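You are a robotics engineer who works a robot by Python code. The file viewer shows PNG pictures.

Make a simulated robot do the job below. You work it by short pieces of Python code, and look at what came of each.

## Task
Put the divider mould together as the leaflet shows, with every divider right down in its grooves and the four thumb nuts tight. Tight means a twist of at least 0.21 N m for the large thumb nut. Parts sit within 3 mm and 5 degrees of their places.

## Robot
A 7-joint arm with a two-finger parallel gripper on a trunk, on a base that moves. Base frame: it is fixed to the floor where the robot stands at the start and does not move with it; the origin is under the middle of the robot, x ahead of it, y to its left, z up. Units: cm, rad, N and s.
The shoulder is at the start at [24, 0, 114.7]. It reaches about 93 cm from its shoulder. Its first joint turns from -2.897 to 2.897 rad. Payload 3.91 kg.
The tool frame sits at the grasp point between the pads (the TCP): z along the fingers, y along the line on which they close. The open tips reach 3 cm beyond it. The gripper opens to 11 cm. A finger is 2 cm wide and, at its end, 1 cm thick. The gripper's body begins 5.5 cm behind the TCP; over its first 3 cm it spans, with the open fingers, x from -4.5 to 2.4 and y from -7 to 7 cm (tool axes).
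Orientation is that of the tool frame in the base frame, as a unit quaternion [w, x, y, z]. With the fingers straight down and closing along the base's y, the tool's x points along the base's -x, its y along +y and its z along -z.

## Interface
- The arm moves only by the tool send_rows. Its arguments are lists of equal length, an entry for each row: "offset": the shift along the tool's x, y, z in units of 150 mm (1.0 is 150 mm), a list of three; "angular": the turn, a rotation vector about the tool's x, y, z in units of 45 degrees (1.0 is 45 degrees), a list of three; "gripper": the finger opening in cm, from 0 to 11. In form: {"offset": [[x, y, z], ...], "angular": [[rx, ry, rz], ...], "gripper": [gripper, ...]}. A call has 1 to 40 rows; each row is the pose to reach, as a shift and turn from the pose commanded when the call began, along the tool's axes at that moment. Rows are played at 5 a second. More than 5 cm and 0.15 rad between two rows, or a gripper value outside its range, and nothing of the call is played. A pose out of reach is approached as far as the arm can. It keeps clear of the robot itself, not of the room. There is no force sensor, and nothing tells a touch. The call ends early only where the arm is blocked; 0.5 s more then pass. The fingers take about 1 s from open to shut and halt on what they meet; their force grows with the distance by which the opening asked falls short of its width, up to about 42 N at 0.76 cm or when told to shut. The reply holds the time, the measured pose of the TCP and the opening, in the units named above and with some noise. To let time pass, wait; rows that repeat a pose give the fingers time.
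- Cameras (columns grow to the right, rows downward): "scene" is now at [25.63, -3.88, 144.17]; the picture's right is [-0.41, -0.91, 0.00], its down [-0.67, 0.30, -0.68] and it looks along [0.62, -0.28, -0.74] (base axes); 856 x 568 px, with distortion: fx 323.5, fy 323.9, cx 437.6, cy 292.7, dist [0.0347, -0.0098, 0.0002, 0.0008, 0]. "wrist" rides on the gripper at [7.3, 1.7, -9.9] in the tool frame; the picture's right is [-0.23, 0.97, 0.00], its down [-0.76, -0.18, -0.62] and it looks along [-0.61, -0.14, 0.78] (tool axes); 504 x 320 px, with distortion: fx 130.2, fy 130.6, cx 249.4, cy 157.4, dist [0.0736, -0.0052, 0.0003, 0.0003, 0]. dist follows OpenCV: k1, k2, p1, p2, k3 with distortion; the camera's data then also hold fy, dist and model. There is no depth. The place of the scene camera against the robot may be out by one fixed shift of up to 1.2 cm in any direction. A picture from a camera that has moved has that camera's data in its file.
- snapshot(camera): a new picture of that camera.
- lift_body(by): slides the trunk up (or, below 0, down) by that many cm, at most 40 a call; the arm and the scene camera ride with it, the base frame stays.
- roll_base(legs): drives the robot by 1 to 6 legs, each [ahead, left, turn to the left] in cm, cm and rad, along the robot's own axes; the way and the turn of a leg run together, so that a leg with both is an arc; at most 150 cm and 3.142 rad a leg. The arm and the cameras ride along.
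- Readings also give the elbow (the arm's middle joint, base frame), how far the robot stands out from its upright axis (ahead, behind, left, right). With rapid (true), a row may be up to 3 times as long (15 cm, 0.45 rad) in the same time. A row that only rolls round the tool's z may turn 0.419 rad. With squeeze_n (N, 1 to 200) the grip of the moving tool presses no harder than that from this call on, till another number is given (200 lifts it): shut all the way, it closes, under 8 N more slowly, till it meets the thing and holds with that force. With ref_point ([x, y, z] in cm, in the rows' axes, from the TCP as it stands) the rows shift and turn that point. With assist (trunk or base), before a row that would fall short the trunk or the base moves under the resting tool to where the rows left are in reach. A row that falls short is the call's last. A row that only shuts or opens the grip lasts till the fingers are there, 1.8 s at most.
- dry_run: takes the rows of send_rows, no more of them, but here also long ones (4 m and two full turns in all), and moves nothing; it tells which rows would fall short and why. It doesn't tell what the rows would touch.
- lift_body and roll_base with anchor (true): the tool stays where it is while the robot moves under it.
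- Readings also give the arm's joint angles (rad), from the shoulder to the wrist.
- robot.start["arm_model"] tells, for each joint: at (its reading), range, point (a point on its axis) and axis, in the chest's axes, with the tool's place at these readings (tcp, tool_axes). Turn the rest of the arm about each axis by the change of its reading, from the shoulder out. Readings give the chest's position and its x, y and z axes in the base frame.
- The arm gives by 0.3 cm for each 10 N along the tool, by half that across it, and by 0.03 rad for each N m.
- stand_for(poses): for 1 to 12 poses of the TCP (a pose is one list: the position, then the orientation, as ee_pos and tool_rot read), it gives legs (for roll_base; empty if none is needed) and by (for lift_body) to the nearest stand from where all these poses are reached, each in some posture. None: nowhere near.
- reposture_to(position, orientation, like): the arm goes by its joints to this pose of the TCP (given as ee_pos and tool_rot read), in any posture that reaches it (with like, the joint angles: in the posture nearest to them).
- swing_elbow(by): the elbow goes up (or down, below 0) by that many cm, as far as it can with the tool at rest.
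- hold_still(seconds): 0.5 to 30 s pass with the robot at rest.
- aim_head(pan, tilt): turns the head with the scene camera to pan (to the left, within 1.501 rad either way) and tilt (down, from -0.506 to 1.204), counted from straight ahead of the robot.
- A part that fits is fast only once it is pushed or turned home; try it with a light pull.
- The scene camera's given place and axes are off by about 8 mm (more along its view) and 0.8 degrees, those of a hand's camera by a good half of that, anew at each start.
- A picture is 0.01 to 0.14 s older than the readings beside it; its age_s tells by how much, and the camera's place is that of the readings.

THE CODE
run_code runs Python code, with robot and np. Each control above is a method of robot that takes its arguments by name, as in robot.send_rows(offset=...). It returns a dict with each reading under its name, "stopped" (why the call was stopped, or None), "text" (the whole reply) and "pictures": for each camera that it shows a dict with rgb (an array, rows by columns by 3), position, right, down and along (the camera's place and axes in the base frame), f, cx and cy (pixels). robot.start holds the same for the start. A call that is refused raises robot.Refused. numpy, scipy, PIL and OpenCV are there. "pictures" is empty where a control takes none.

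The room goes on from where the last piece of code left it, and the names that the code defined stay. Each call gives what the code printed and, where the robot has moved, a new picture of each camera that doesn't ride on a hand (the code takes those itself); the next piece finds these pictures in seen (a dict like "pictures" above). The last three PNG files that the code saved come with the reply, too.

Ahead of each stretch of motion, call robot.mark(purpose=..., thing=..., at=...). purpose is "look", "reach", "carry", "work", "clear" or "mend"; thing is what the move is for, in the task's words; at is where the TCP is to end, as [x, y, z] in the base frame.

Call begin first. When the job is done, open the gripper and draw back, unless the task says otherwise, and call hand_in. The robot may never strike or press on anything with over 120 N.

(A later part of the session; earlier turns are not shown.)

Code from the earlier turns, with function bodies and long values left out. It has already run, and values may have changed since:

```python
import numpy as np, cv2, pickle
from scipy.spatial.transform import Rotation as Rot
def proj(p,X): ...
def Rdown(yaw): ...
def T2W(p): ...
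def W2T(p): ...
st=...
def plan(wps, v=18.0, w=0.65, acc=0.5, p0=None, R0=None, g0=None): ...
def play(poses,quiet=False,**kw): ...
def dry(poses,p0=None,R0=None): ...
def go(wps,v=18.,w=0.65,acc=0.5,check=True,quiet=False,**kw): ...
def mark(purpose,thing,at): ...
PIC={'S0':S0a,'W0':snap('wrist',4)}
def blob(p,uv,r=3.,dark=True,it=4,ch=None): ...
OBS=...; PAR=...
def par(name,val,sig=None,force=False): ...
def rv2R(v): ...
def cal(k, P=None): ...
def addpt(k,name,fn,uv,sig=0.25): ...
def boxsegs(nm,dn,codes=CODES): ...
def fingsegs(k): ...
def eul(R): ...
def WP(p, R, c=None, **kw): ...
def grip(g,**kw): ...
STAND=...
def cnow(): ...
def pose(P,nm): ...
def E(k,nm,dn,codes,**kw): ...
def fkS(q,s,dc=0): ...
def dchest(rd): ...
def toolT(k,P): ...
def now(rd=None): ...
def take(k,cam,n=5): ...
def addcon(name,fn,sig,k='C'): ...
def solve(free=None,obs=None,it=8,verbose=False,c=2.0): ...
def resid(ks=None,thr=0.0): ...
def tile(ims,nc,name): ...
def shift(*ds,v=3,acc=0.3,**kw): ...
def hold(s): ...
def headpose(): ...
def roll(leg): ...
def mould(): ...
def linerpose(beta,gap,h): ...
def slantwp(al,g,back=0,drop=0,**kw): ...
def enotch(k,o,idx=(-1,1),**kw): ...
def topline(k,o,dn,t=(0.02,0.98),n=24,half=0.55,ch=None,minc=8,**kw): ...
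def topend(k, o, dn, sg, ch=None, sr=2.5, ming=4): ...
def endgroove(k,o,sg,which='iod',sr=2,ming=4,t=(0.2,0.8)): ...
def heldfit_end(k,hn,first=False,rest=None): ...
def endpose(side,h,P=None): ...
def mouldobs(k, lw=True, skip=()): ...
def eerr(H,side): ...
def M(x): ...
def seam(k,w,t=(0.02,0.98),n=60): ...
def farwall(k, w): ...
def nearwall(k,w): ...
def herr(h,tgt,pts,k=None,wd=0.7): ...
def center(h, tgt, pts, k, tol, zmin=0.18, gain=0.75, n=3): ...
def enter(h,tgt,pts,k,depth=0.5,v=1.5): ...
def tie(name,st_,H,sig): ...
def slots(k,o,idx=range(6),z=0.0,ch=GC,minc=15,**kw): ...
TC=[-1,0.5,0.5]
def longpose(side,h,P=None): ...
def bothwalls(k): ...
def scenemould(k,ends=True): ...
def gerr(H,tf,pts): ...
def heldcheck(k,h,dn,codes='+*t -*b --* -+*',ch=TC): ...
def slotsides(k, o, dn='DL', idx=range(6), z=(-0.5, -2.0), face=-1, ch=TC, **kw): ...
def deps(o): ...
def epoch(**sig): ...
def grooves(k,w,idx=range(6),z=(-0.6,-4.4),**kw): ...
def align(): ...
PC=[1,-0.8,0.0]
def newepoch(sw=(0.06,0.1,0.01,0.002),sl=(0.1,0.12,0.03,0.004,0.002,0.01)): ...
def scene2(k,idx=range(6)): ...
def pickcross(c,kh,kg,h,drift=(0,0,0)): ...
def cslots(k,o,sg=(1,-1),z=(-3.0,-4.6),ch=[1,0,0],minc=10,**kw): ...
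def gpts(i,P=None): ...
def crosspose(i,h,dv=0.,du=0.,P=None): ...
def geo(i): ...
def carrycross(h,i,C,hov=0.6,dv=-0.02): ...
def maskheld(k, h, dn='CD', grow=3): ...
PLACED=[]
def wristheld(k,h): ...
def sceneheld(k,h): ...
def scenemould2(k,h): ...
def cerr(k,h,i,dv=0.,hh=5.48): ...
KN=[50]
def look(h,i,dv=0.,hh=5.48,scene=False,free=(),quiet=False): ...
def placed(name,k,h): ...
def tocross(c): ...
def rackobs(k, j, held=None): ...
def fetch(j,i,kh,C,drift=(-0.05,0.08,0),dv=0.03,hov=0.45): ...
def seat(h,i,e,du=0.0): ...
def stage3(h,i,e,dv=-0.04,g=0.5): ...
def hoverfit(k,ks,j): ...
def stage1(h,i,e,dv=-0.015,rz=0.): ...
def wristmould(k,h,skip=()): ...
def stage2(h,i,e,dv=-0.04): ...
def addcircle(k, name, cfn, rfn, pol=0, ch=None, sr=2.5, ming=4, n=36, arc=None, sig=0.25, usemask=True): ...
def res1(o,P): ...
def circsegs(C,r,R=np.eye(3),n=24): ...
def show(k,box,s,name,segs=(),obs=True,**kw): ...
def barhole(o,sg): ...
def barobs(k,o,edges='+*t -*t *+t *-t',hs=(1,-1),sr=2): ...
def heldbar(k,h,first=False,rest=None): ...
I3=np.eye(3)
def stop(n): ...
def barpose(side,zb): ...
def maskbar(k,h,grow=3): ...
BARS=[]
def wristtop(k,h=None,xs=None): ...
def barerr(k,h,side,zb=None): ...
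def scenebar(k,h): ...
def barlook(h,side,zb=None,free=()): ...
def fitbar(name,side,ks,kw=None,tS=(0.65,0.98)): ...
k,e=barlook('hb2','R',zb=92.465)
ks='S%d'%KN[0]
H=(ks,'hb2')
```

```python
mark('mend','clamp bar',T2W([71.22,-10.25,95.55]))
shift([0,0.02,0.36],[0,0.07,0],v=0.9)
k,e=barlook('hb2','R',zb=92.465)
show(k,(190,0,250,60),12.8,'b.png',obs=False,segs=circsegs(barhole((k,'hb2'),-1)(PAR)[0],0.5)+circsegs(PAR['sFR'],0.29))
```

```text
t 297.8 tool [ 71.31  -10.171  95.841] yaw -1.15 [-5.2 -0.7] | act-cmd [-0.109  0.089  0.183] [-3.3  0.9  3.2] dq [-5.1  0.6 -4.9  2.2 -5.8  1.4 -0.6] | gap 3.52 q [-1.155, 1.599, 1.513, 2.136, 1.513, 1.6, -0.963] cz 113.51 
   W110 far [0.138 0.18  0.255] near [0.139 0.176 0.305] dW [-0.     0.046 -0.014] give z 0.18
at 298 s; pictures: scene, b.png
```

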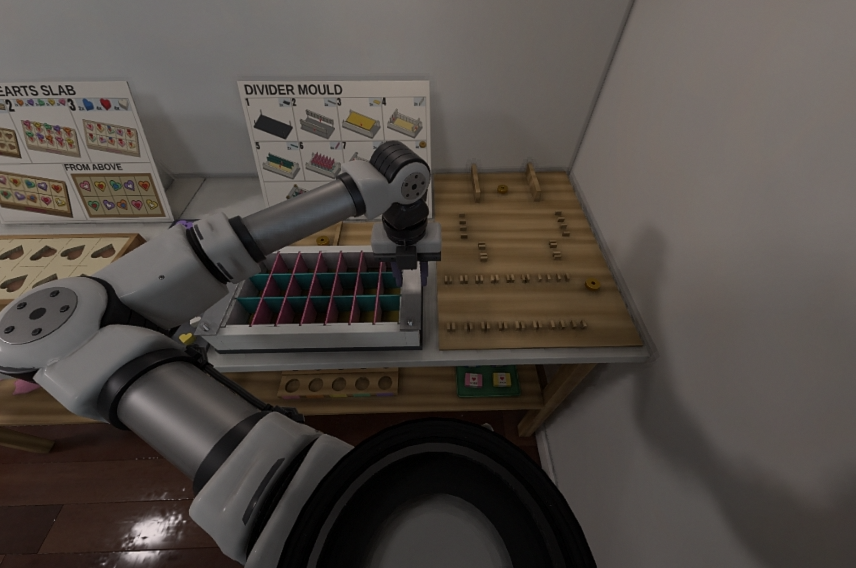

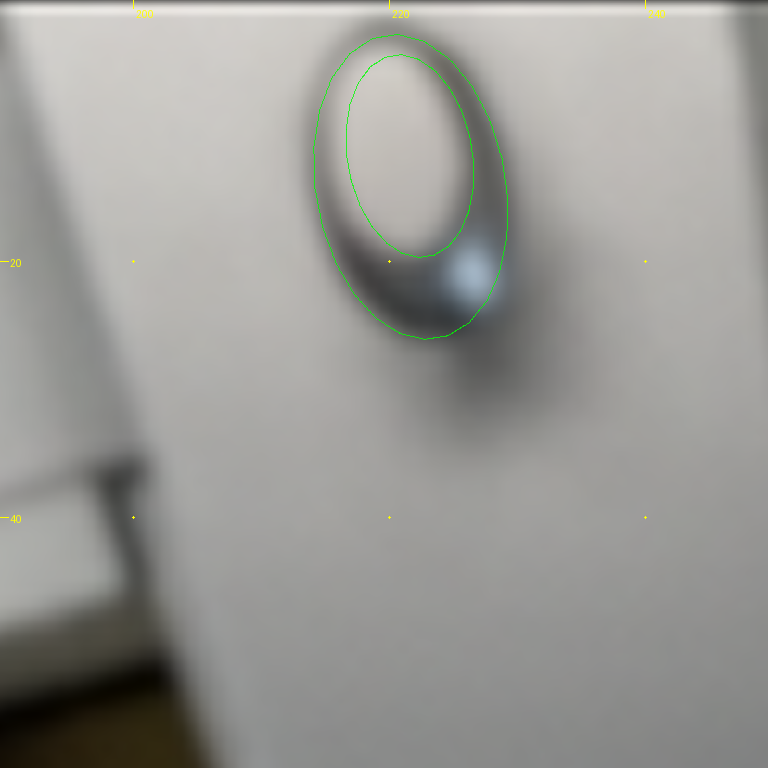

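```python
mark('carry','clamp bar',T2W([71.22,-10.25,95.55]))
shift([-0.04,-0.03,-0.38],v=1.0)
k,e=barlook('hb2','R',zb=92.465)
ks='S%d'%KN[0];take(ks,'scene',8);H=(ks,'hb2')
m0=maskbar(ks,'hb2');scenemould2(ks,None);PIC[ks]['mask']=m0;solve(free=['d'+ks]);resid([ks]);print(PAR['d'+ks])
tile([show(ks,(355,235,465,345),7,None,obs=False,segs=boxsegs(H,'BB',['+*t','-*t','*+t','*-t'])),show(k,(190,0,250,60),12.8,None,obs=False,segs=circsegs(barhole((k,'hb2'),-1)(PAR)[0],0.5)+circsegs(PAR['sFR'],0.29))],2,'b.png')
```

```text
t 298.8 tool [ 71.218 -10.167  95.56 ] yaw -1.18 [-1.9 -5.3] | act-cmd [-0.16   0.123  0.282] [ 0.  -3.8  2.8] dq [-7.2  3.1 -6.6  7.  -3.1  1.4 -2.9] | gap 3.52 q [-1.157, 1.597, 1.52, 2.143, 1.524, 1.595, -0.967] cz 113.52 
   W111 far [0.064 0.191 0.046] near [0.065 0.183 0.008] dW [0.003 0.04  0.014] give z 0.28
S111 wn-*t[0.13] wf-*t[0.13] wn+*t[0.03] wn+*b[-0.15] base-*b[-0.03] lf+*t[0.08] lf-*b[-0.38] ln+*t[0.13] ln-*b[-0.14]
[ 0.002 -0.    -0.008 -0.     0.     0.   ]
at 299 s; pictures: scene, b.png
```

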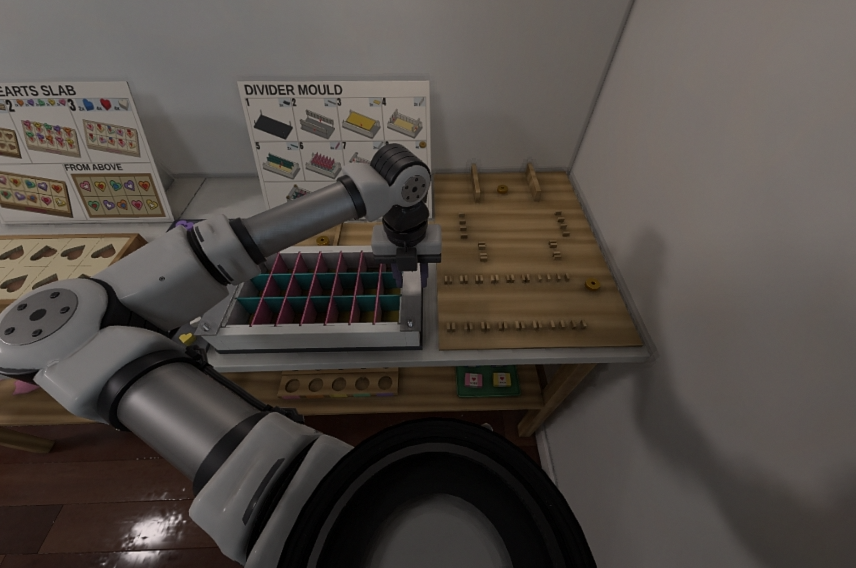

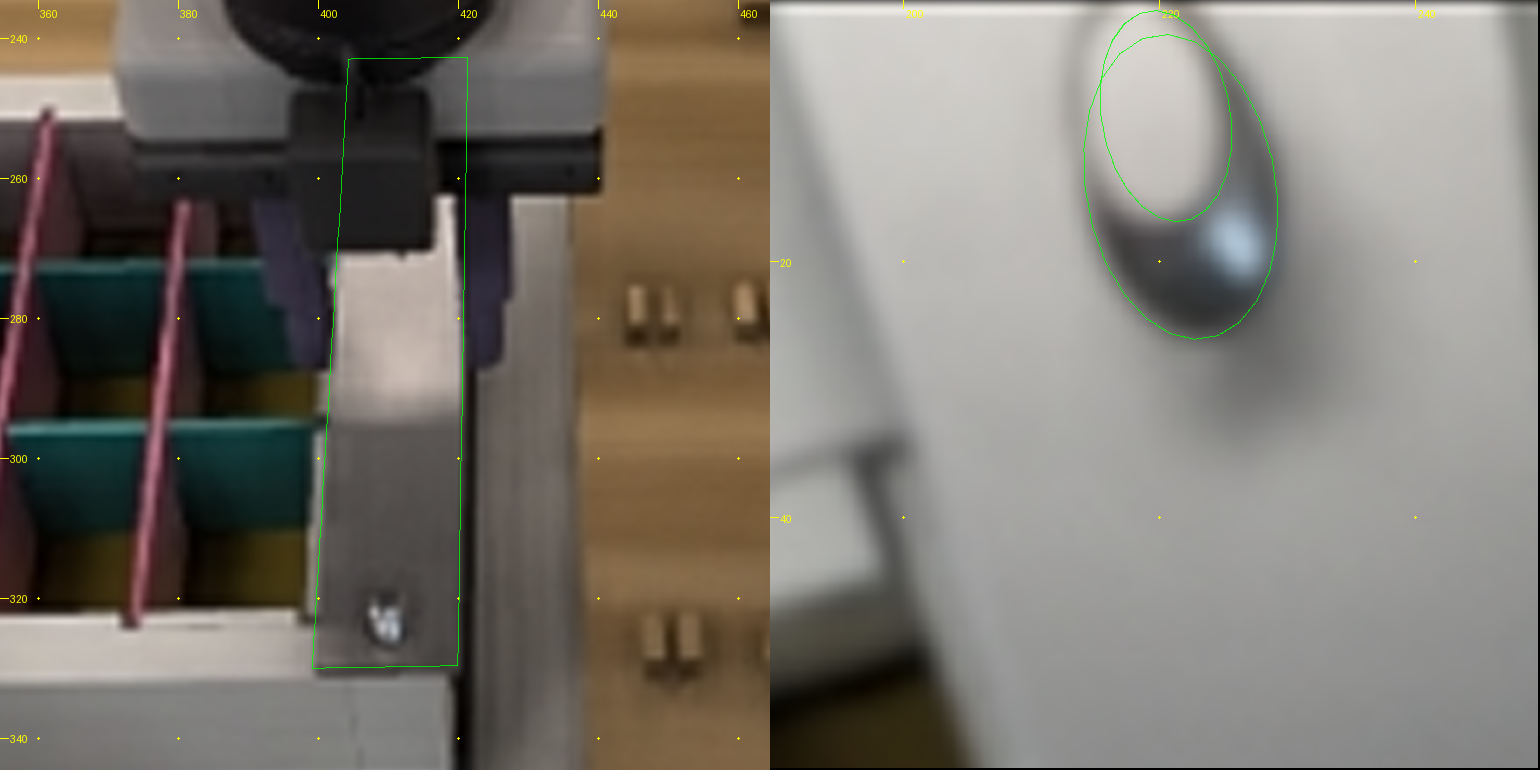

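```python
o,R=pose(PAR,('W111','hb2'));par('bR',np.r_[o[:2],92.85,np.arctan2(R[1,0],R[0,0]),0,0],[0.08,0.08,0.05,0.01,0.001,0.001],force=True);BARS[:]=['bL','bR']
OBS[:]=[]
par('ND',[1.4,0.4,1.35],[0.2,0.1,0.3],force=True)
for n in 'ABCD': par('n'+n,PAR['nut'+n].copy(),[0.3,0.3,0.2],force=True)
def ntop(n): return lambda P:(P[n],I3)
def nbot(n): return lambda P:(P[n]-[0,0,P['ND'][2]],I3)
NC=[0.5,0.3,-1]
def nutobs(k,n,sr=2.5,side=True):
    c=cal(k)['position']-PAR[n];a=np.degrees(np.arctan2(c[1],c[0]))
    r=[addcircle(k,n+'rim',ntop(n),lambda P:P['ND'][0],sr=sr,ch=NC,pol=-1,ming=3,arc=(a+95,a+265),n=18)]
    if k[0]=='W':
        r.append(addcircle(k,n+'rim2',ntop(n),lambda P:P['ND'][0],sr=min(sr,2),pol=-1,ming=4,arc=(a-70,a+70),n=14,sig=0.4))
        r.append(addcircle(k,n+'hole',ntop(n),lambda P:P['ND'][1],sr=min(sr,2),pol=1,ming=4,n=16,sig=0.4))
    else: addpt(k,n+'hole',lambda P:P[n],blob(PIC[k],proj(cal(k),PAR[n]),2.0),0.3)
    return r
VIEWS=[('W95','nB'),('W96','nB'),('W97','nB'),('W79','nC'),('W87','nC'),('S94','nC'),('W39','nD'),('W102','nD'),('W104','nD'),('S94','nD'),('W35','nA'),('W40','nA'),('S102','nA')]
for it in range(3):
    for k,n in VIEWS: nutobs(k,n,sr=3 if it==0 else 2)
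    addcon('nz',lambda P:np.array([P[n][2]-P['nB'][2] for n in('nA','nC','nD')]),0.02)
    solve(free=['nA','nB','nC','nD','ND'],verbose=it==2)
resid()
ims=[]
for k,n in VIEWS[:12]:
    u=proj(cal(k),PAR[n]);r=30 if k[0]=='W' else 14
    ims.append(show(k,(u[0]-r,u[1]-r,u[0]+r,u[1]+r),364/(2*r),None,segs=circsegs(nbot(n)(PAR)[0],PAR['ND'][0]),gain=2))
tile(ims,4,'a.png')
for s_,v in STAND.items(): print(s_,v[0]+v[1]@[10,0,0])
print({k:v for k,v in st.last.items() if k not in('pictures','text')})
```

```text
nA [89.6883 11.7142 86.9823] +- [0.0496 0.0363 0.0379]
nB [87.2692 -8.1235 86.9807] +- [0.0147 0.0132 0.0332]
nC [ 74.2537 -48.4264  86.9904] +- [0.0115 0.0268 0.0329]
nD [108.1555 -34.3924  86.9758] +- [0.0438 0.0246 0.034 ]
ND [1.457 0.41  1.35 ] +- [0.0061 0.0087 0.3   ]
W95 nBrim[-0.25] nBrim2[-0.04] nBhole[0.21]
W96 nBrim[-0.45] nBrim2[-0.37] nBhole[0.2]
W97 nBrim[-0.31] nBrim2[0.05] nBhole[0.25]
W79 nCrim[0.28] nCrim2[0.2] nChole[0.02]
W87 nCrim[-0.13] nCrim2[0.76] nChole[-0.05]
S94 nCrim[0.27] nChole[-0.36 -0.15] nDhole[-0.28  0.54]
W39 nDrim[-0.56] nDrim2[0.34] nDhole[-0.58]
W102 nDrim[-0.25] nDrim2[0.5] nDhole[-0.19]
W104 nDrim[0.47] nDrim2[-0.05] nDhole[-0.25]
W35 nArim[-0.54] nArim2[0.21] nAhole[-0.39]
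W40 nArim[-0.48] nArim2[0.1] nAhole[-0.08]
S102 nArim[0.92] nAhole[0.17 0.34]
C nz[ 0.    0.01 -0.  ]
0 [ 23.538   4.891 114.67 ]
1 [ 38.428  -9.973 114.76 ]
2 [ 20.445 -12.532 114.7  ]
3 [ 30.67  -13.582 114.27 ]
{'stopped': None, 't': 298.8, 'ee_pos': [67.44, -24.75, 95.44], 'tool_rot': [0.001, 0.993, -0.114, 0.002], 'finger_gap': 3.52, 'joint angles': [-1.157, 1.597, 1.52, 2.143, 1.524, 1.595, -0.967], 'elbow': [51.05, 7.47, 114.68], "joints allow a turn about the tool's z of": [3.84, -2.094], 'trunk travel left (down, up)': [-65.0, 3.3], 'robot x, y, heading': [3.92, -14.56, -0.211], 'stands out': [74.5, 34.0, 38.1, 34.0], 'chest position': [17.36, -17.61, 113.52], 'chest axes': [[0.9781, -0.2083, 0.0002], [0.2083, 0.9781, 0.0], [-0.0002, 0.0, 1.0]], 'head pan, tilt': [-0.03, 0.92], 'dc': array([-0.051, -0.001, -0.53 ])}
at 299 s; pictures: a.png
```

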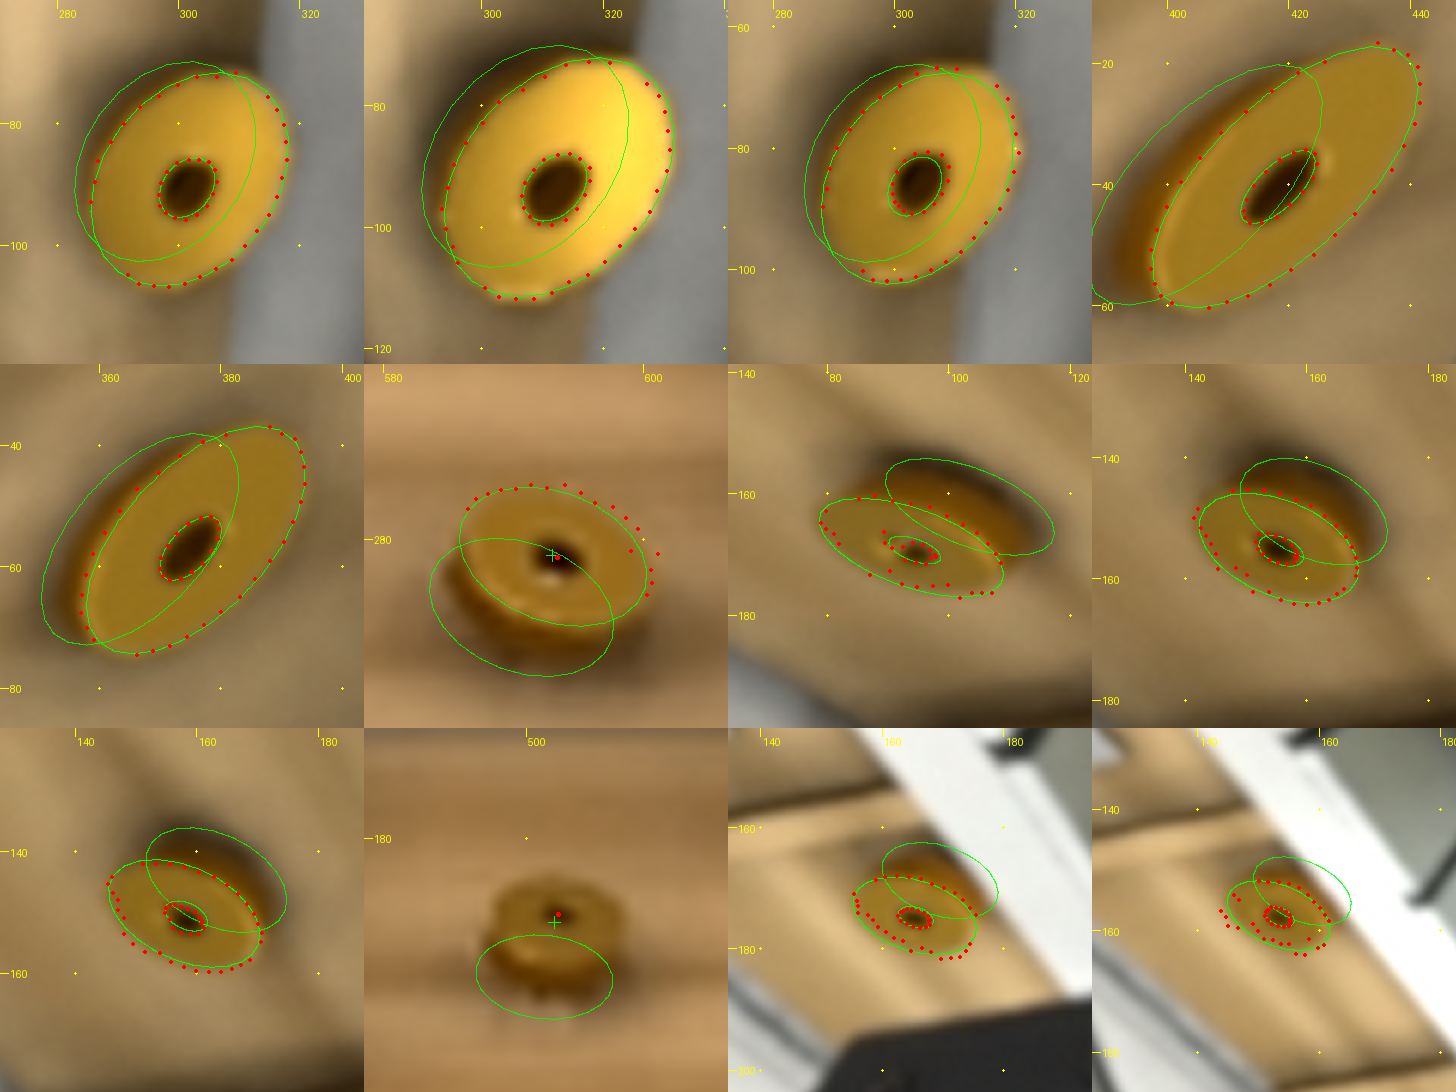

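```python
d=PAR['nB'];yaw=58
C7=(np.array([-0.15,0.15,0.08]),rv2R(np.array([2,2,3])/1000))
w=[dict(p=st.p+T2W([0,0,4.2]),r=1.5,v=12),WP([d[0],d[1],99.6],yaw,C7,r=2.2,v=14,g=4.5),WP([d[0],d[1],94],yaw,C7,r=1,v=12),WP([d[0],d[1],91.0],yaw,C7,v=9)]
ps=plan(w,g0=5.0,w=0.7);print(dry(ps))
mark('clear','clamp bar',st.p+T2W([0,0,4]))
play([(st.p+T2W([0,0,0.15]),st.R,5.0)],quiet=True)
mark('reach','thumb nut',T2W([d[0],d[1],88.9]))
go(w,w=0.7)
take('W112','wrist');take('S112','scene',8);KN[0]=112
OBS[:]=[];par('ND',[1.457,0.41,1.35],[0.01,0.01,0.01],force=True)
par('nB',PAR['nB'].copy(),[0.1,0.1,0.02],force=True)
for it in range(2):
    print(nutobs('W112','nB'));solve(free=['nB','dW112'],verbose=it==1)
resid();print(toolT('W112',PAR)[0])
show('W112',(0,0,504,220),3,'a.png',segs=fingsegs('W112')+circsegs(PAR['sFR'],0.29)+boxsegs('bR','BB',['+*t','-*t','*-t'])+boxsegs('wf','LW',['+*t','+*b']))
show('S112',(190,170,600,370),3.7,'b.png',obs=False)
```

```text
every row is in reach
t 303.0 tool [87.083 -7.996 91.042] yaw 58.03 [ 1.4 -3. ] | act-cmd [-0.336  0.277  0.122] [ 3.4 -1.   3.5] dq [-11.7   3.3  -0.1  15.    1.    1.2  -6.9] | gap 4.49 q [-0.866, 1.59, 1.635, 1.538, 1.552, 1.506, -1.684] cz 113.24 
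[18, 4, 16]
[18, 4, 16]
nB [87.2378 -8.0663 86.9824] +- [0.0505 0.0497 0.0198]
dW112 [ 0.0079 -0.0143 -0.0107  0.     -0.     -0.    ] +- [0.0451 0.045  0.0469 0.001  0.001  0.001 ]
W112 nBrim[0.11] nBrim2[0.24] nBhole[-0.18]
[87.091 -8.011 91.032]
at 303 s; pictures: scene, a.png, b.png
```

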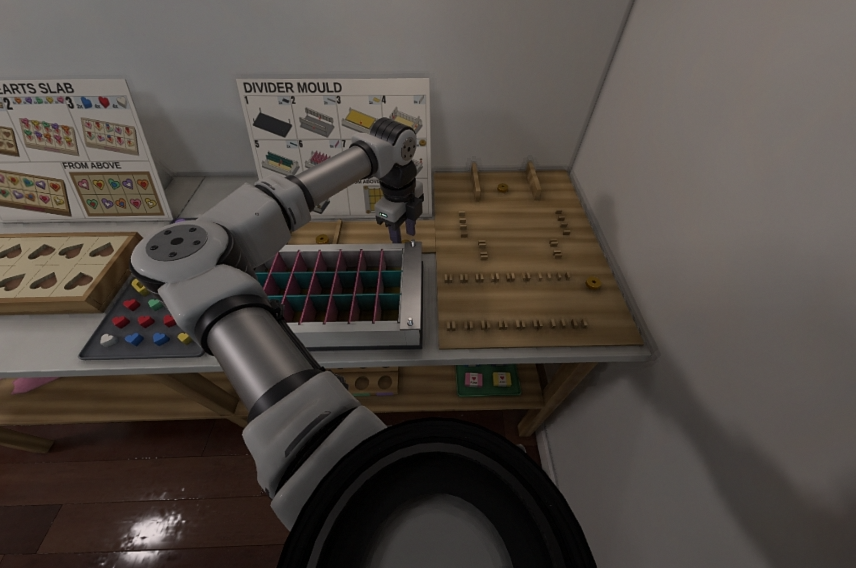

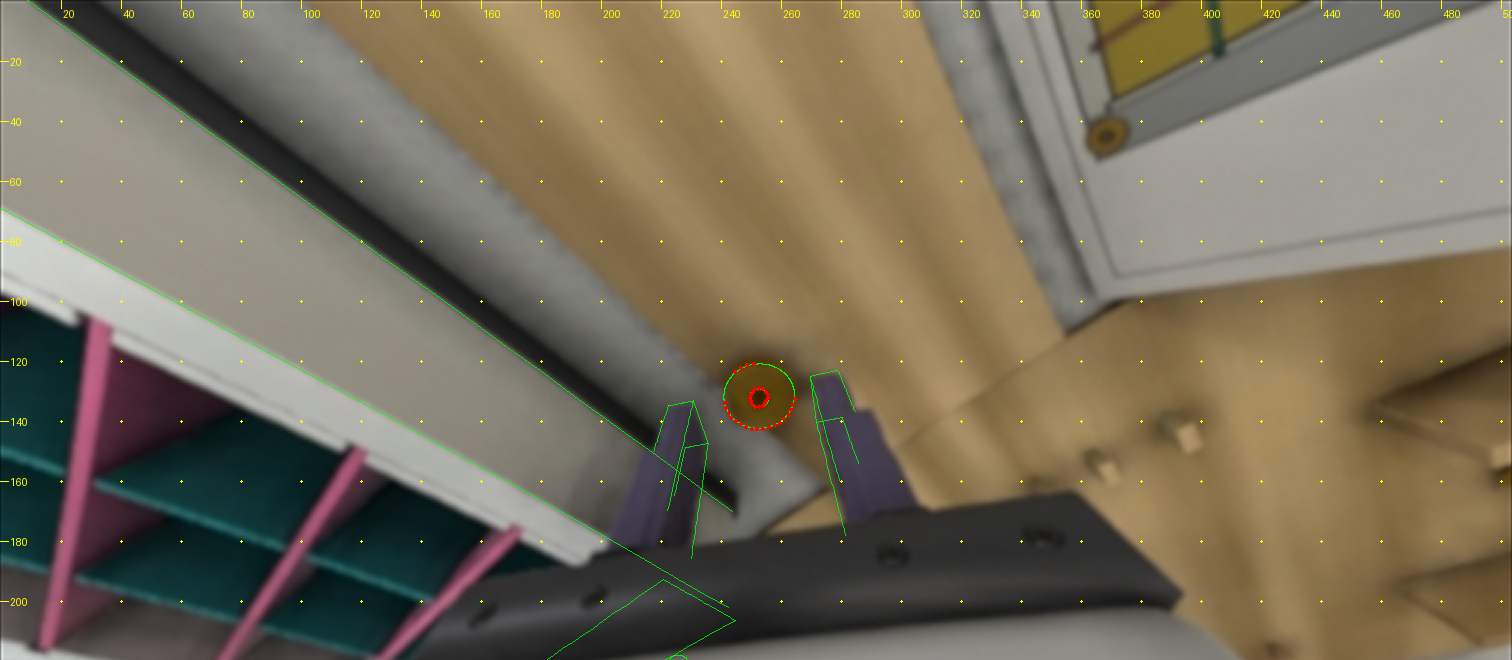

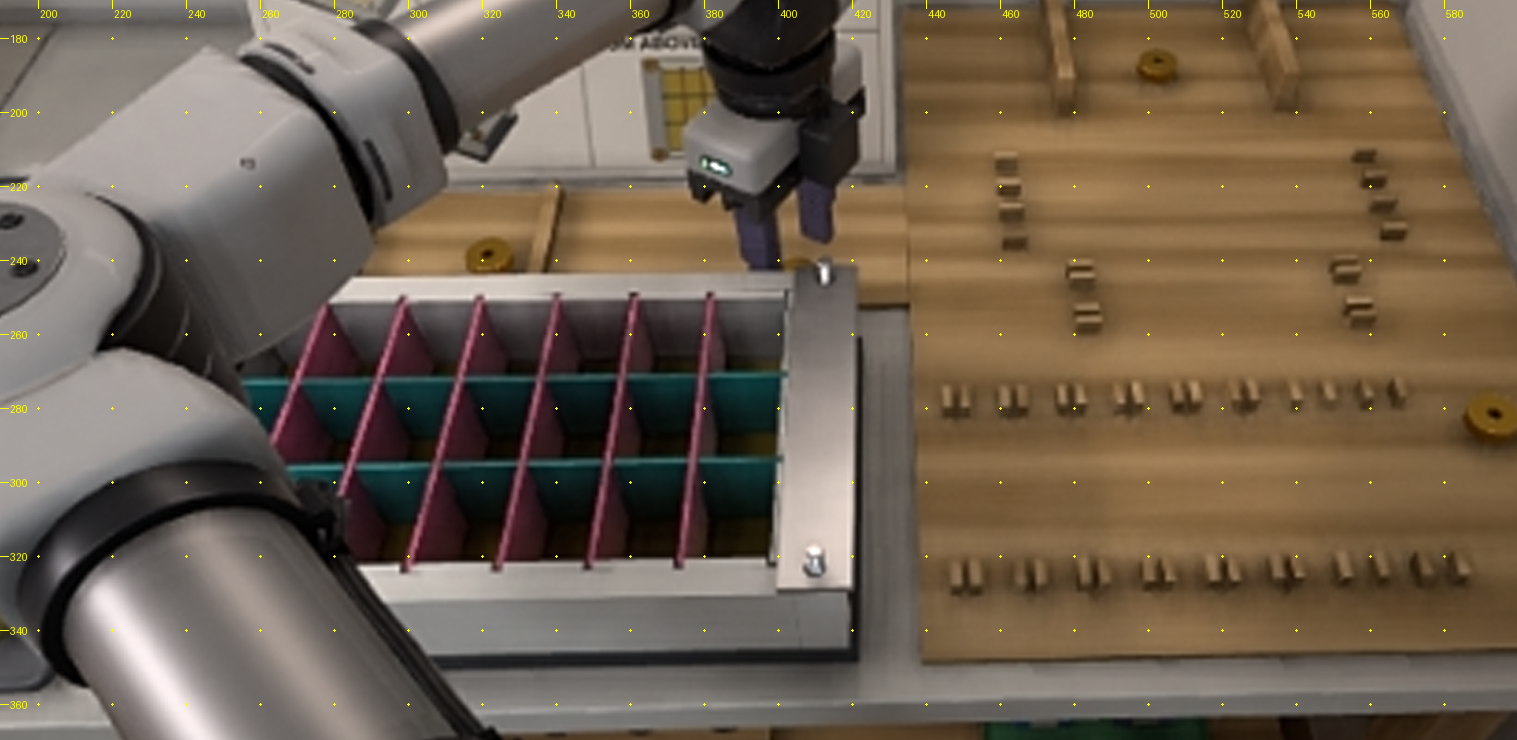

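```python
def nutrel(k,n):
    o,R=toolT(k,PAR);return R.T@(PAR[n]-o)
def nutdown(n,kh,g=0.7):
    o=toolT(kh,PAR)[0];e=PAR[n]+[0,0,1.92]-o
    shift([e[0]*g,e[1]*g,-0.9],[0,0,e[2]+0.9],v=4.5,quiet=True)
    KN[0]+=1;k='W%d'%KN[0];take(k,'wrist')
    for it in range(2): nutobs(k,n,sr=3-it);solve(free=[n,'d'+k,'d'+kh])
    q=nutrel(k,n);print(k,'nut in tool',q.round(3));return k,q
k,q=nutdown('nB','W112')
if abs(q[0])<0.1:
    grip(0,squeeze_n=25)
    KN[0]+=1;k='W%d'%KN[0];take(k,'wrist')
show(k,(215,110,290,175),14,'a.png',gain=2.5)
```

```text
W113 nut in tool [-0.079  0.022  1.797]
t 305.3 tool [87.312 -8.046 88.805] yaw 58.15 [ 0.1 -2. ] | act-cmd [-0.21   0.267  0.014] [2.1 0.  5.7] dq [-8.4  1.3  1.   8.4  1.1  0.4 -5.8] | gap 2.85 q [-0.857, 1.562, 1.663, 1.522, 1.576, 1.477, -1.681] cz 113.24
at 305 s; pictures: scene, a.png
```

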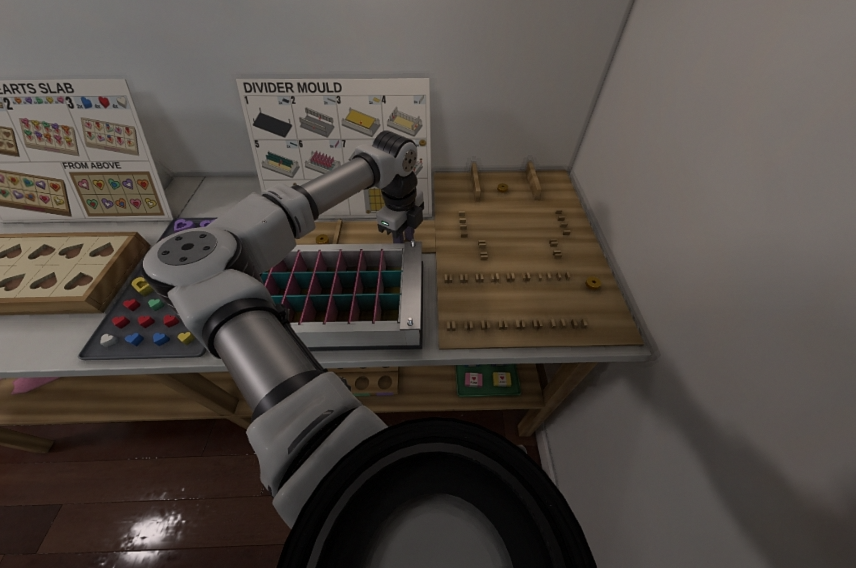

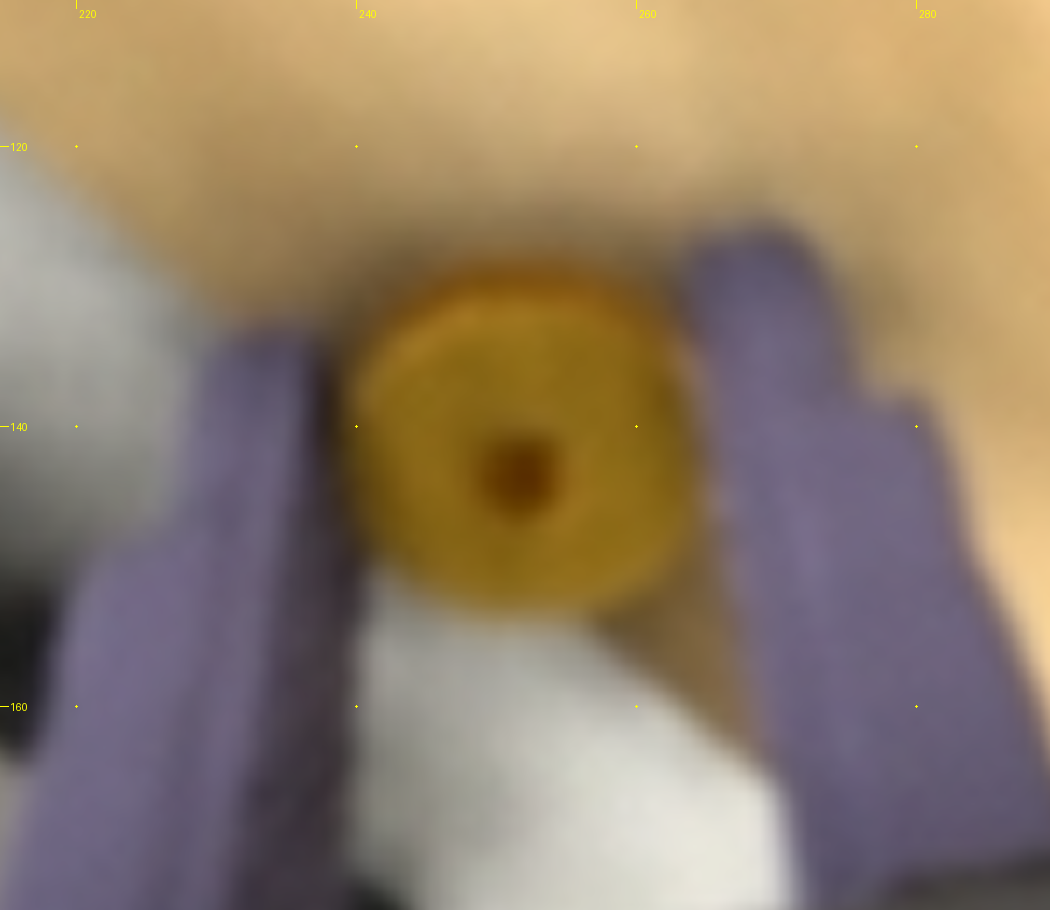

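```python
def hnut(k,h): return lambda P:(lambda o,R:(o+R@P[h],R@np.diag([1,-1,-1.])))(*toolT(k,P))
def heldnut(k,h,sr=2):
    o,R=toolT(k,PAR);a=np.degrees(np.arctan2(R[1,0],R[0,0]))
    return (addcircle(k,h+'rim',hnut(k,h),lambda P:P['ND'][0],sr=sr,ch=NC,pol=-1,ming=3,arc=(a+125,a+235),n=12,usemask=False,sig=0.35),
            addcircle(k,h+'hole',hnut(k,h),lambda P:P['ND'][1]-0.04,sr=sr,pol=1,ming=3,n=16,sig=0.3,usemask=False))
def fitheld(k,h,q):
    par(h,[q[0],0,q[2]],[0.08,0.03,0.02],force=True)
    for it in range(2): heldnut(k,h);solve(free=[h])
    print(h,PAR[h].round(3));resid([k])
fitheld(k,'hnB',[q[0],0,1.81])
def startyaw(n,j7=-2.85):
    # tool yaw at which joint 7 is near its lower end over this stud
    def j7at(p,yaw):
        q=np.array(st.last['joint angles'],float);Rt=Rdown(np.radians(yaw));o0,R0,_=fkS(q,st.stand,dchest(st.last));rv=Rot.from_matrix(Rt@R0.T).as_rotvec()
        for s_ in np.linspace(0,1,30)[1:]:
            for _ in range(2):
                o,R,J=fkS(q,st.stand,dchest(st.last));q+=np.linalg.pinv(J)@np.r_[o0+(p-o0)*s_-o,Rot.from_matrix(rv2R(rv*s_)@R0@R.T).as_rotvec()]
        return q
    y0=eul(now()[1])[0];q=j7at(PAR[n]+[0,0,3.2],y0);return y0+np.degrees(q[6]-j7),q
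ys,qq=startyaw('sFR');print(ys,qq.round(2))
def nuttool(h,X,yaw):
    R=Rdown(np.radians(yaw));return X-R@(PAR[h]+[0,0,PAR['ND'][2]]),R
PAR['sFR'][1]+=0.07;PAR['sFL'][1]+=0.06;PAR['sNR'][1]+=0.07;PAR['sNL'][1]+=0.06
p,R=nuttool('hnB',PAR['sFR']+[0,0,3.5],ys)
C7=(np.array([-0.15,0.2,0.08]),rv2R(np.array([2,1,3])/1000))
w=[dict(p=st.p+T2W([0,0,3]),v=9),WP([W2T(st.p)[0],W2T(st.p)[1],102.5],(ys+58)/2,None,r=2.5,v=13),WP(p+[0,0,1.4],R,C7,r=1.2,v=11),WP(p,R,C7,v=5)]
ps=plan(w,w=0.72);print(dry(ps),len(ps))
mark('carry','thumb nut',T2W(p-[0,0,3.5]))
go(w,w=0.72)
KN[0]+=1;k='W%d'%KN[0];take(k,'wrist',8);print(st.last["joints allow a turn about the tool's z of"])
show(k,(0,0,504,220),3,'a.png',segs=circsegs(PAR['sFR'],0.29)+boxsegs('bR','BB',['+*t','-*t','*-t'])+boxsegs('wf','LW',['+*t','-*t'])+boxsegs('x0','CD',['+*t','-*t']))
show(k,(215,95,290,165),14,'b.png',gain=2,segs=circsegs(PAR['sFR'],0.29)+circsegs(hnut(k,'hnB')(PAR)[0],1.457))
```

```text
hnB [-0.136 -0.024  1.806]
W114 hnBrim[0.12] hnBhole[-0.]
115.54688641781289 [-0.96  1.68  1.53  1.79  1.45  1.58 -1.85]
every row is in reach 14
t 308.5 tool [ 80.627 -10.36  101.217] yaw 115.51 [2.8 6. ] | act-cmd [-0.204  0.143  0.095] [4.8 7.  2.3] dq [-2.2  3.3 -0.   1.6 -5.1  7.3 -1.8] | gap 2.85 q [-0.967, 1.754, 1.515, 1.78, 1.377, 1.593, -2.836] cz 113.66 
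[5.76, -0.175]
at 309 s; pictures: scene, a.png, b.png
```

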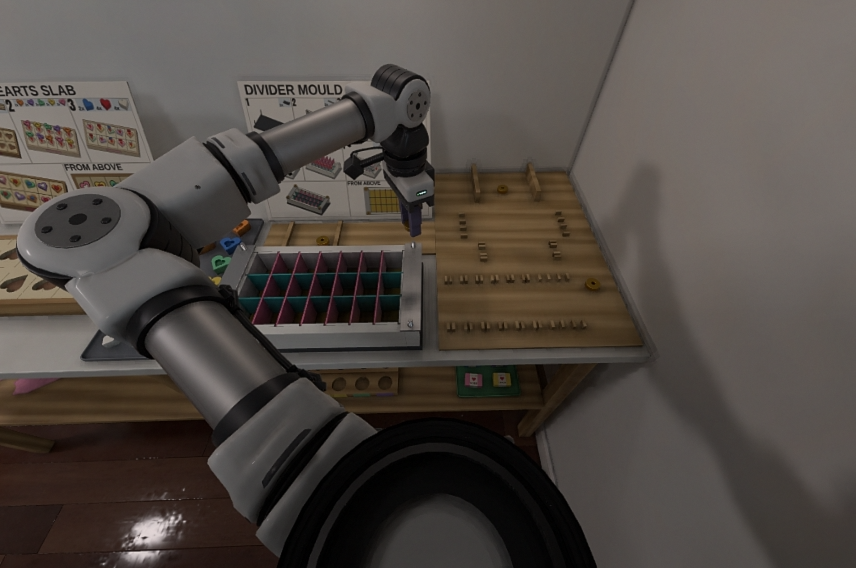

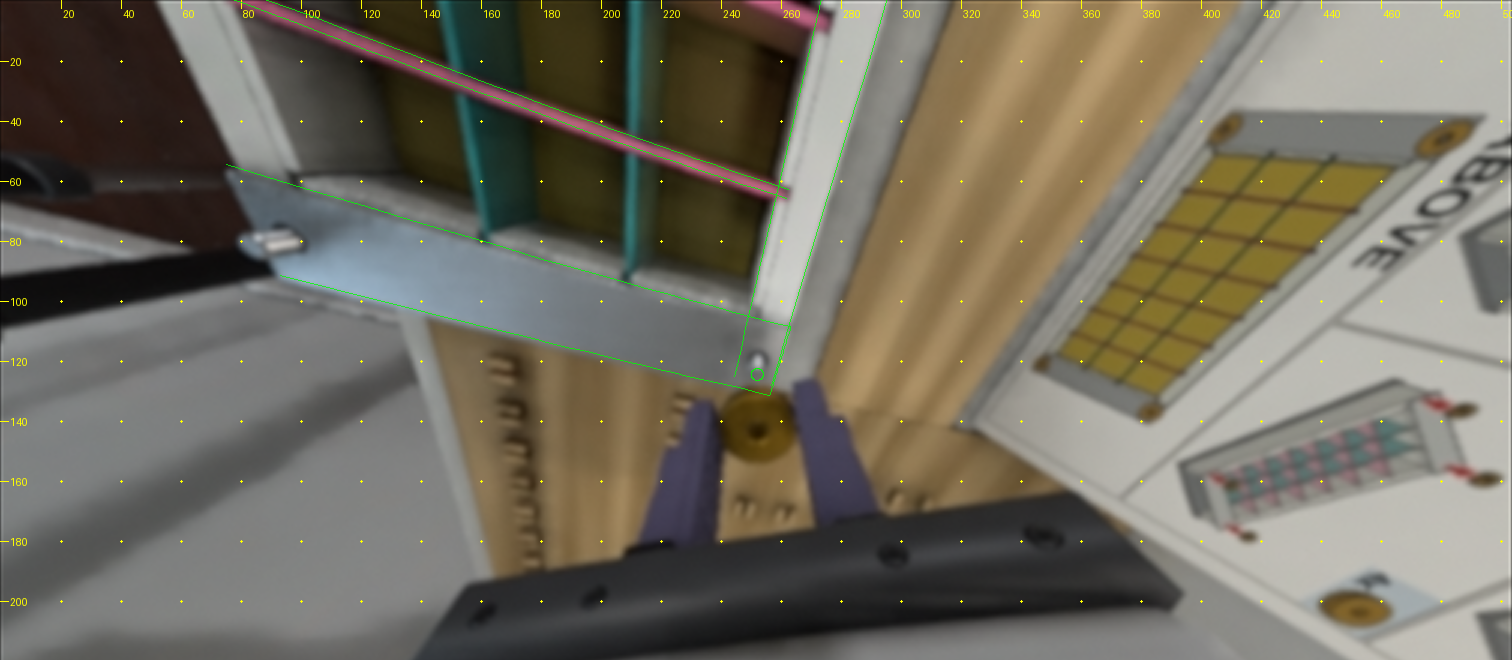

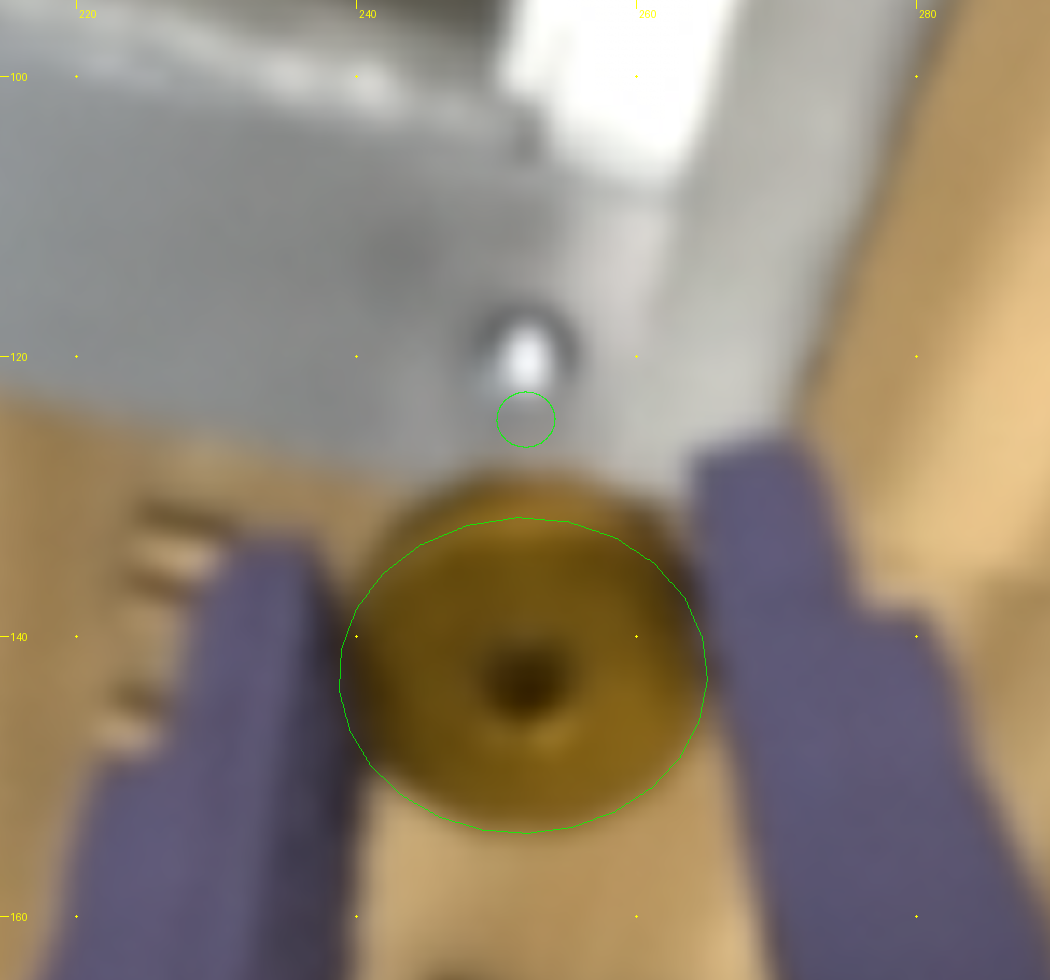

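```python
OBS[:]=[o for o in OBS if o['name'].startswith('hnB')]
par('sFR',PAR['sFR'].copy(),[0.1,0.1,0.001],force=True);par('srad',[0.293],[0.01],force=True)
for it in range(2):
    for kk in('W106','W107','W110'): addcircle(kk,'topFR',stop('FR'),lambda P:P['srad'][0],pol=-1,sr=2,ming=3,n=24,sig=0.4,usemask=False)
    solve(free=['sFR','srad'],verbose=it==1)
resid(['W106','W107','W110'])
OBS[:]=[o for o in OBS if o['name'].startswith('hnB')]
def sil(k,o):
    # code of the top edge of a thin plate that faces away from the camera
    c,R=pose(PAR,o);return '-*t' if (cal(k)['position']-c)@R[:,0]>0 else '+*t'
def masknuts(k,h=None):
    p=cal(k);m=PIC[k]['mask'].astype(np.uint8).copy();t=np.linspace(0,2*np.pi,16)
    cs=[(PAR[s_]+[0,0,0.0],0.6,2.0) for s_ in('sFL','sFR','sNL','sNR')]+[(c_,1.6,1.4) for c_ in NUTS.values()]
    if h: cs.append((hnut(k,h)(PAR)[0],1.6,1.4))
    for c_,r,H_ in cs:
        X=np.array([c_+[r*np.cos(a),r*np.sin(a),z] for a in t for z in(0,-H_)])
        if (((X-p['position'])@p['along'])/np.linalg.norm(X-p['position'],axis=1)).min()<0.3: continue
        hull=cv2.convexHull(np.round(proj(p,X)).astype(np.int32));cv2.fillConvexPoly(m,hull,1);cv2.polylines(m,[hull],True,1,5)
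    PIC[k]['mask']=m
NUTS={}
def track(k,h=None,free=(),R_=16):
    m00=PIC[k]['mask'];c=cal(k)['position']
    for it in range(2):
        PIC[k]['mask']=m00;masknuts(k,h);m0=maskbar(k,None,grow=3);m1=maskheld(k,None)
        for w_ in('wf','wn'):
            if abs(PAR[w_][0]-c[0])<R_: E(k,w_,'LW','-*t +*t',sr=1.8,ming=5,t=(0.03,0.97));seam(k,w_)
        for n in('lf','ln'):
            if abs(PAR[n][0]-c[0])<R_: E(k,n,'DL',sil(k,n),sr=2,ming=4,ch=TC,t=(0.03,0.97))
        PIC[k]['mask']=m1
        for x in PLACED:
            dv=abs(PAR[x][1]-c[1])
            if dv<1.2: topline(k,x,'CD',t=(0.06,0.94),ch=PC,half=0.5)
            elif dv<R_: E(k,x,'CD',sil(k,x),sr=2,ming=4,t=(0.06,0.94))
        PIC[k]['mask']=m0
        for b in BARS:
            if abs(PAR[b][1]-c[1])<R_: E(k,b,'BB',sil(k,b),sr=2,ming=5,t=(0.05,0.95))
        solve(free=['d'+k]+list(free))
    PIC[k]['mask']=m00
def nuterr(k,h,s_):
    c,R=hnut(k,h)(PAR);e=c-R[:,2]*PAR['ND'][2]-PAR[s_];print('  ',k,'nut bottom - stud tip',e.round(3),'dW',PAR['d'+k][:3].round(3),'give z %.2f'%cnow()[0][2]);return e
par('bR',PAR['bR'].copy(),[0.08,0.08,0.02,0.006,0.001,0.001],force=True)
heldnut(k,'hnB');track(k,'hnB',free=['hnB','bR']);resid([k]);print(PAR['hnB'],PAR['bR']);e=nuterr(k,'hnB','sFR')
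show(k,(0,0,504,220),3,'a.png')
```

```text
sFR [ 80.7471 -10.4438  94.5466] +- [0.0091 0.0115 0.001 ]
srad [0.2885] +- [0.0058]
W106 topFR[0.03]
W107 topFR[-0.02]
W110 topFR[-0.04]
W115 hnBhole[-0.15] wf-*t[-0.16] wf+*t[0.01] wfseam[0.03] lf-*t[-0.17] ln-*t[0.22] x0top[-0.01] bR-*t[-0.05]
[-0.132 -0.014  1.806] [ 71.287 -10.194  92.852   1.55   -0.     -0.   ]
   W115 nut bottom - stud tip [-0.11   0.034  3.567] dW [-0.014  0.065  0.054] give z 0.09
at 309 s; pictures: a.png
```

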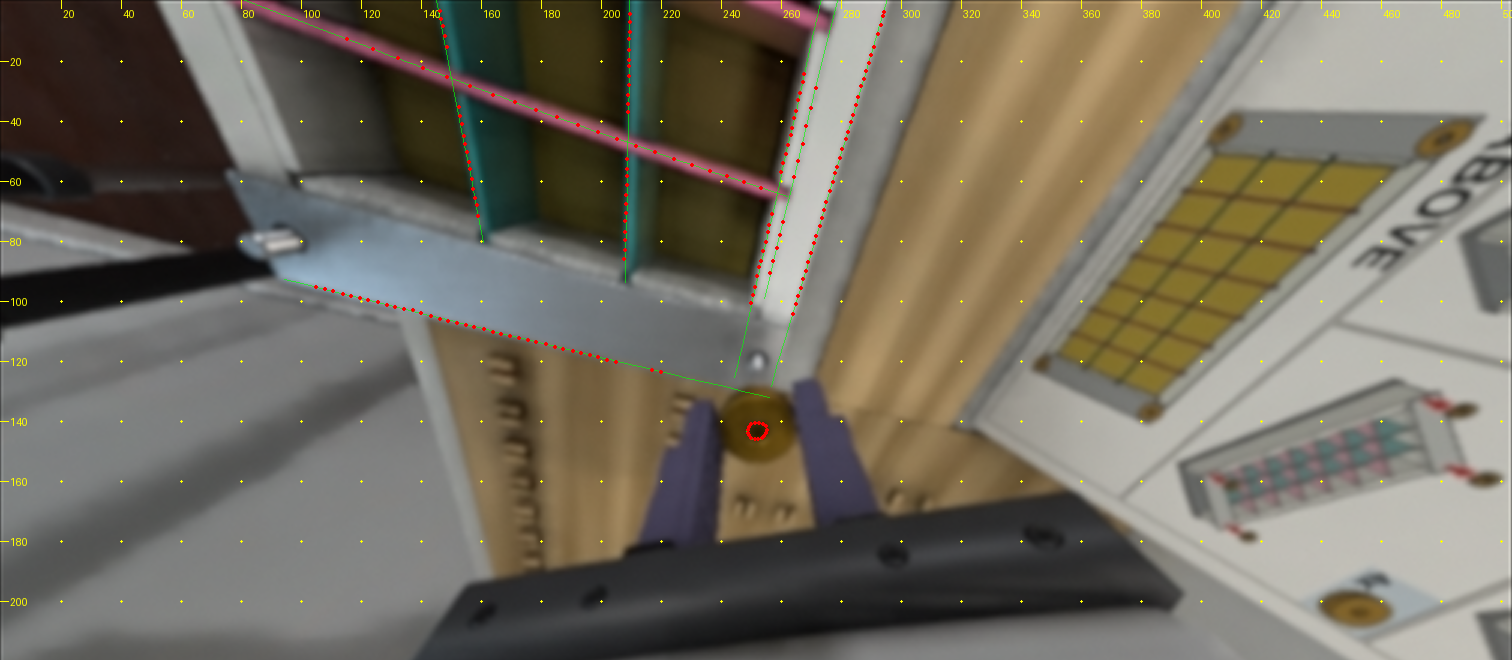

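```python
def nutlook(h,s_,n=4,free=()):
    KN[0]+=1;k='W%d'%KN[0];take(k,'wrist',n);track(k,h,free=free);return k,nuterr(k,h,s_)
shift([0.12,-0.06,-1.2],[0,0,-(e[2]-1.2-0.3)],v=4.5)
k,e=nutlook('hnB','sFR');resid([k])
```

```text
t 310.2 tool [ 80.743 -10.405  97.971] yaw 115.36 [4.9 5.5] | act-cmd [-0.208  0.158  0.116] [ 6.9  6.5 -0.2] dq [-1.9  4.3  0.2  2.4 -4.2  8.  -0.1] | gap 2.85 q [-0.963, 1.717, 1.567, 1.792, 1.426, 1.55, -2.841] cz 113.66 
   W116 nut bottom - stud tip [-0.034 -0.049  0.294] dW [-0.056  0.021  0.026] give z 0.12
W116 wf-*t[-0.08] wf+*t[0.02] wfseam[-0.02] lf-*t[-0.19] ln-*t[0.26] x0top[0.04] bR-*t[-0.17]
at 310 s; pictures: scene
```

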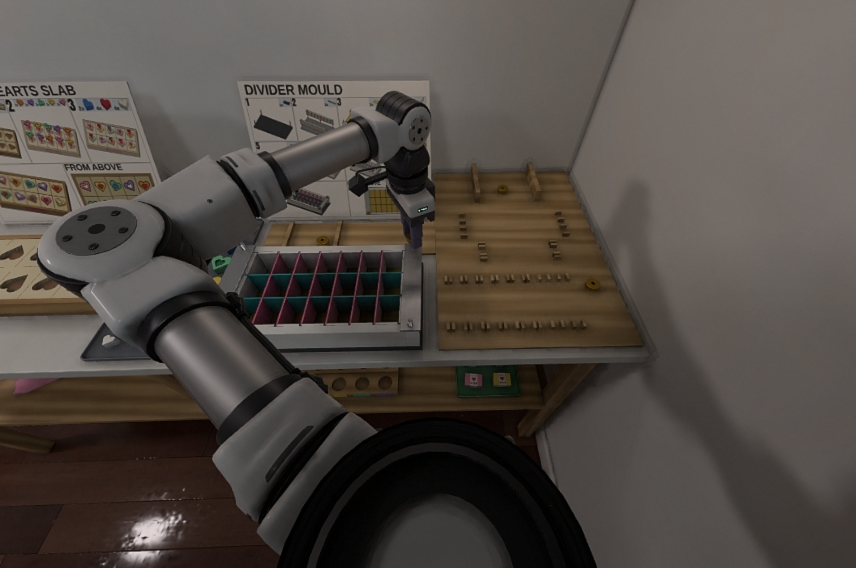

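```python
shift([0.03,0.03,-0.2],[0,0,-0.42],v=1.2)
k,e=nutlook('hnB','sFR')
ks='S%d'%KN[0];take(ks,'scene',8)
tile([show(ks,(395,222,430,262),20,None,obs=False,grid=10),show(k,(225,115,280,165),14,None,gain=2,obs=False,segs=circsegs(hnut(k,'hnB')(PAR)[0],1.457))],2,'b.png')
```

```text
t 311.4 tool [ 80.74 -10.3   97.29] yaw 115.39 [3.4 5.6] | act-cmd [-0.241  0.233  0.055] [5.4 6.6 0.2] dq [-4.5  3.   0.6  3.6 -3.8  6.7  0.9] | gap 2.85 q [-0.965, 1.703, 1.573, 1.794, 1.44, 1.546, -2.841] cz 113.66 
   W117 nut bottom - stud tip [-0.018  0.005 -0.328] dW [-0.036 -0.026  0.085] give z 0.06
at 311 s; pictures: scene, b.png
```

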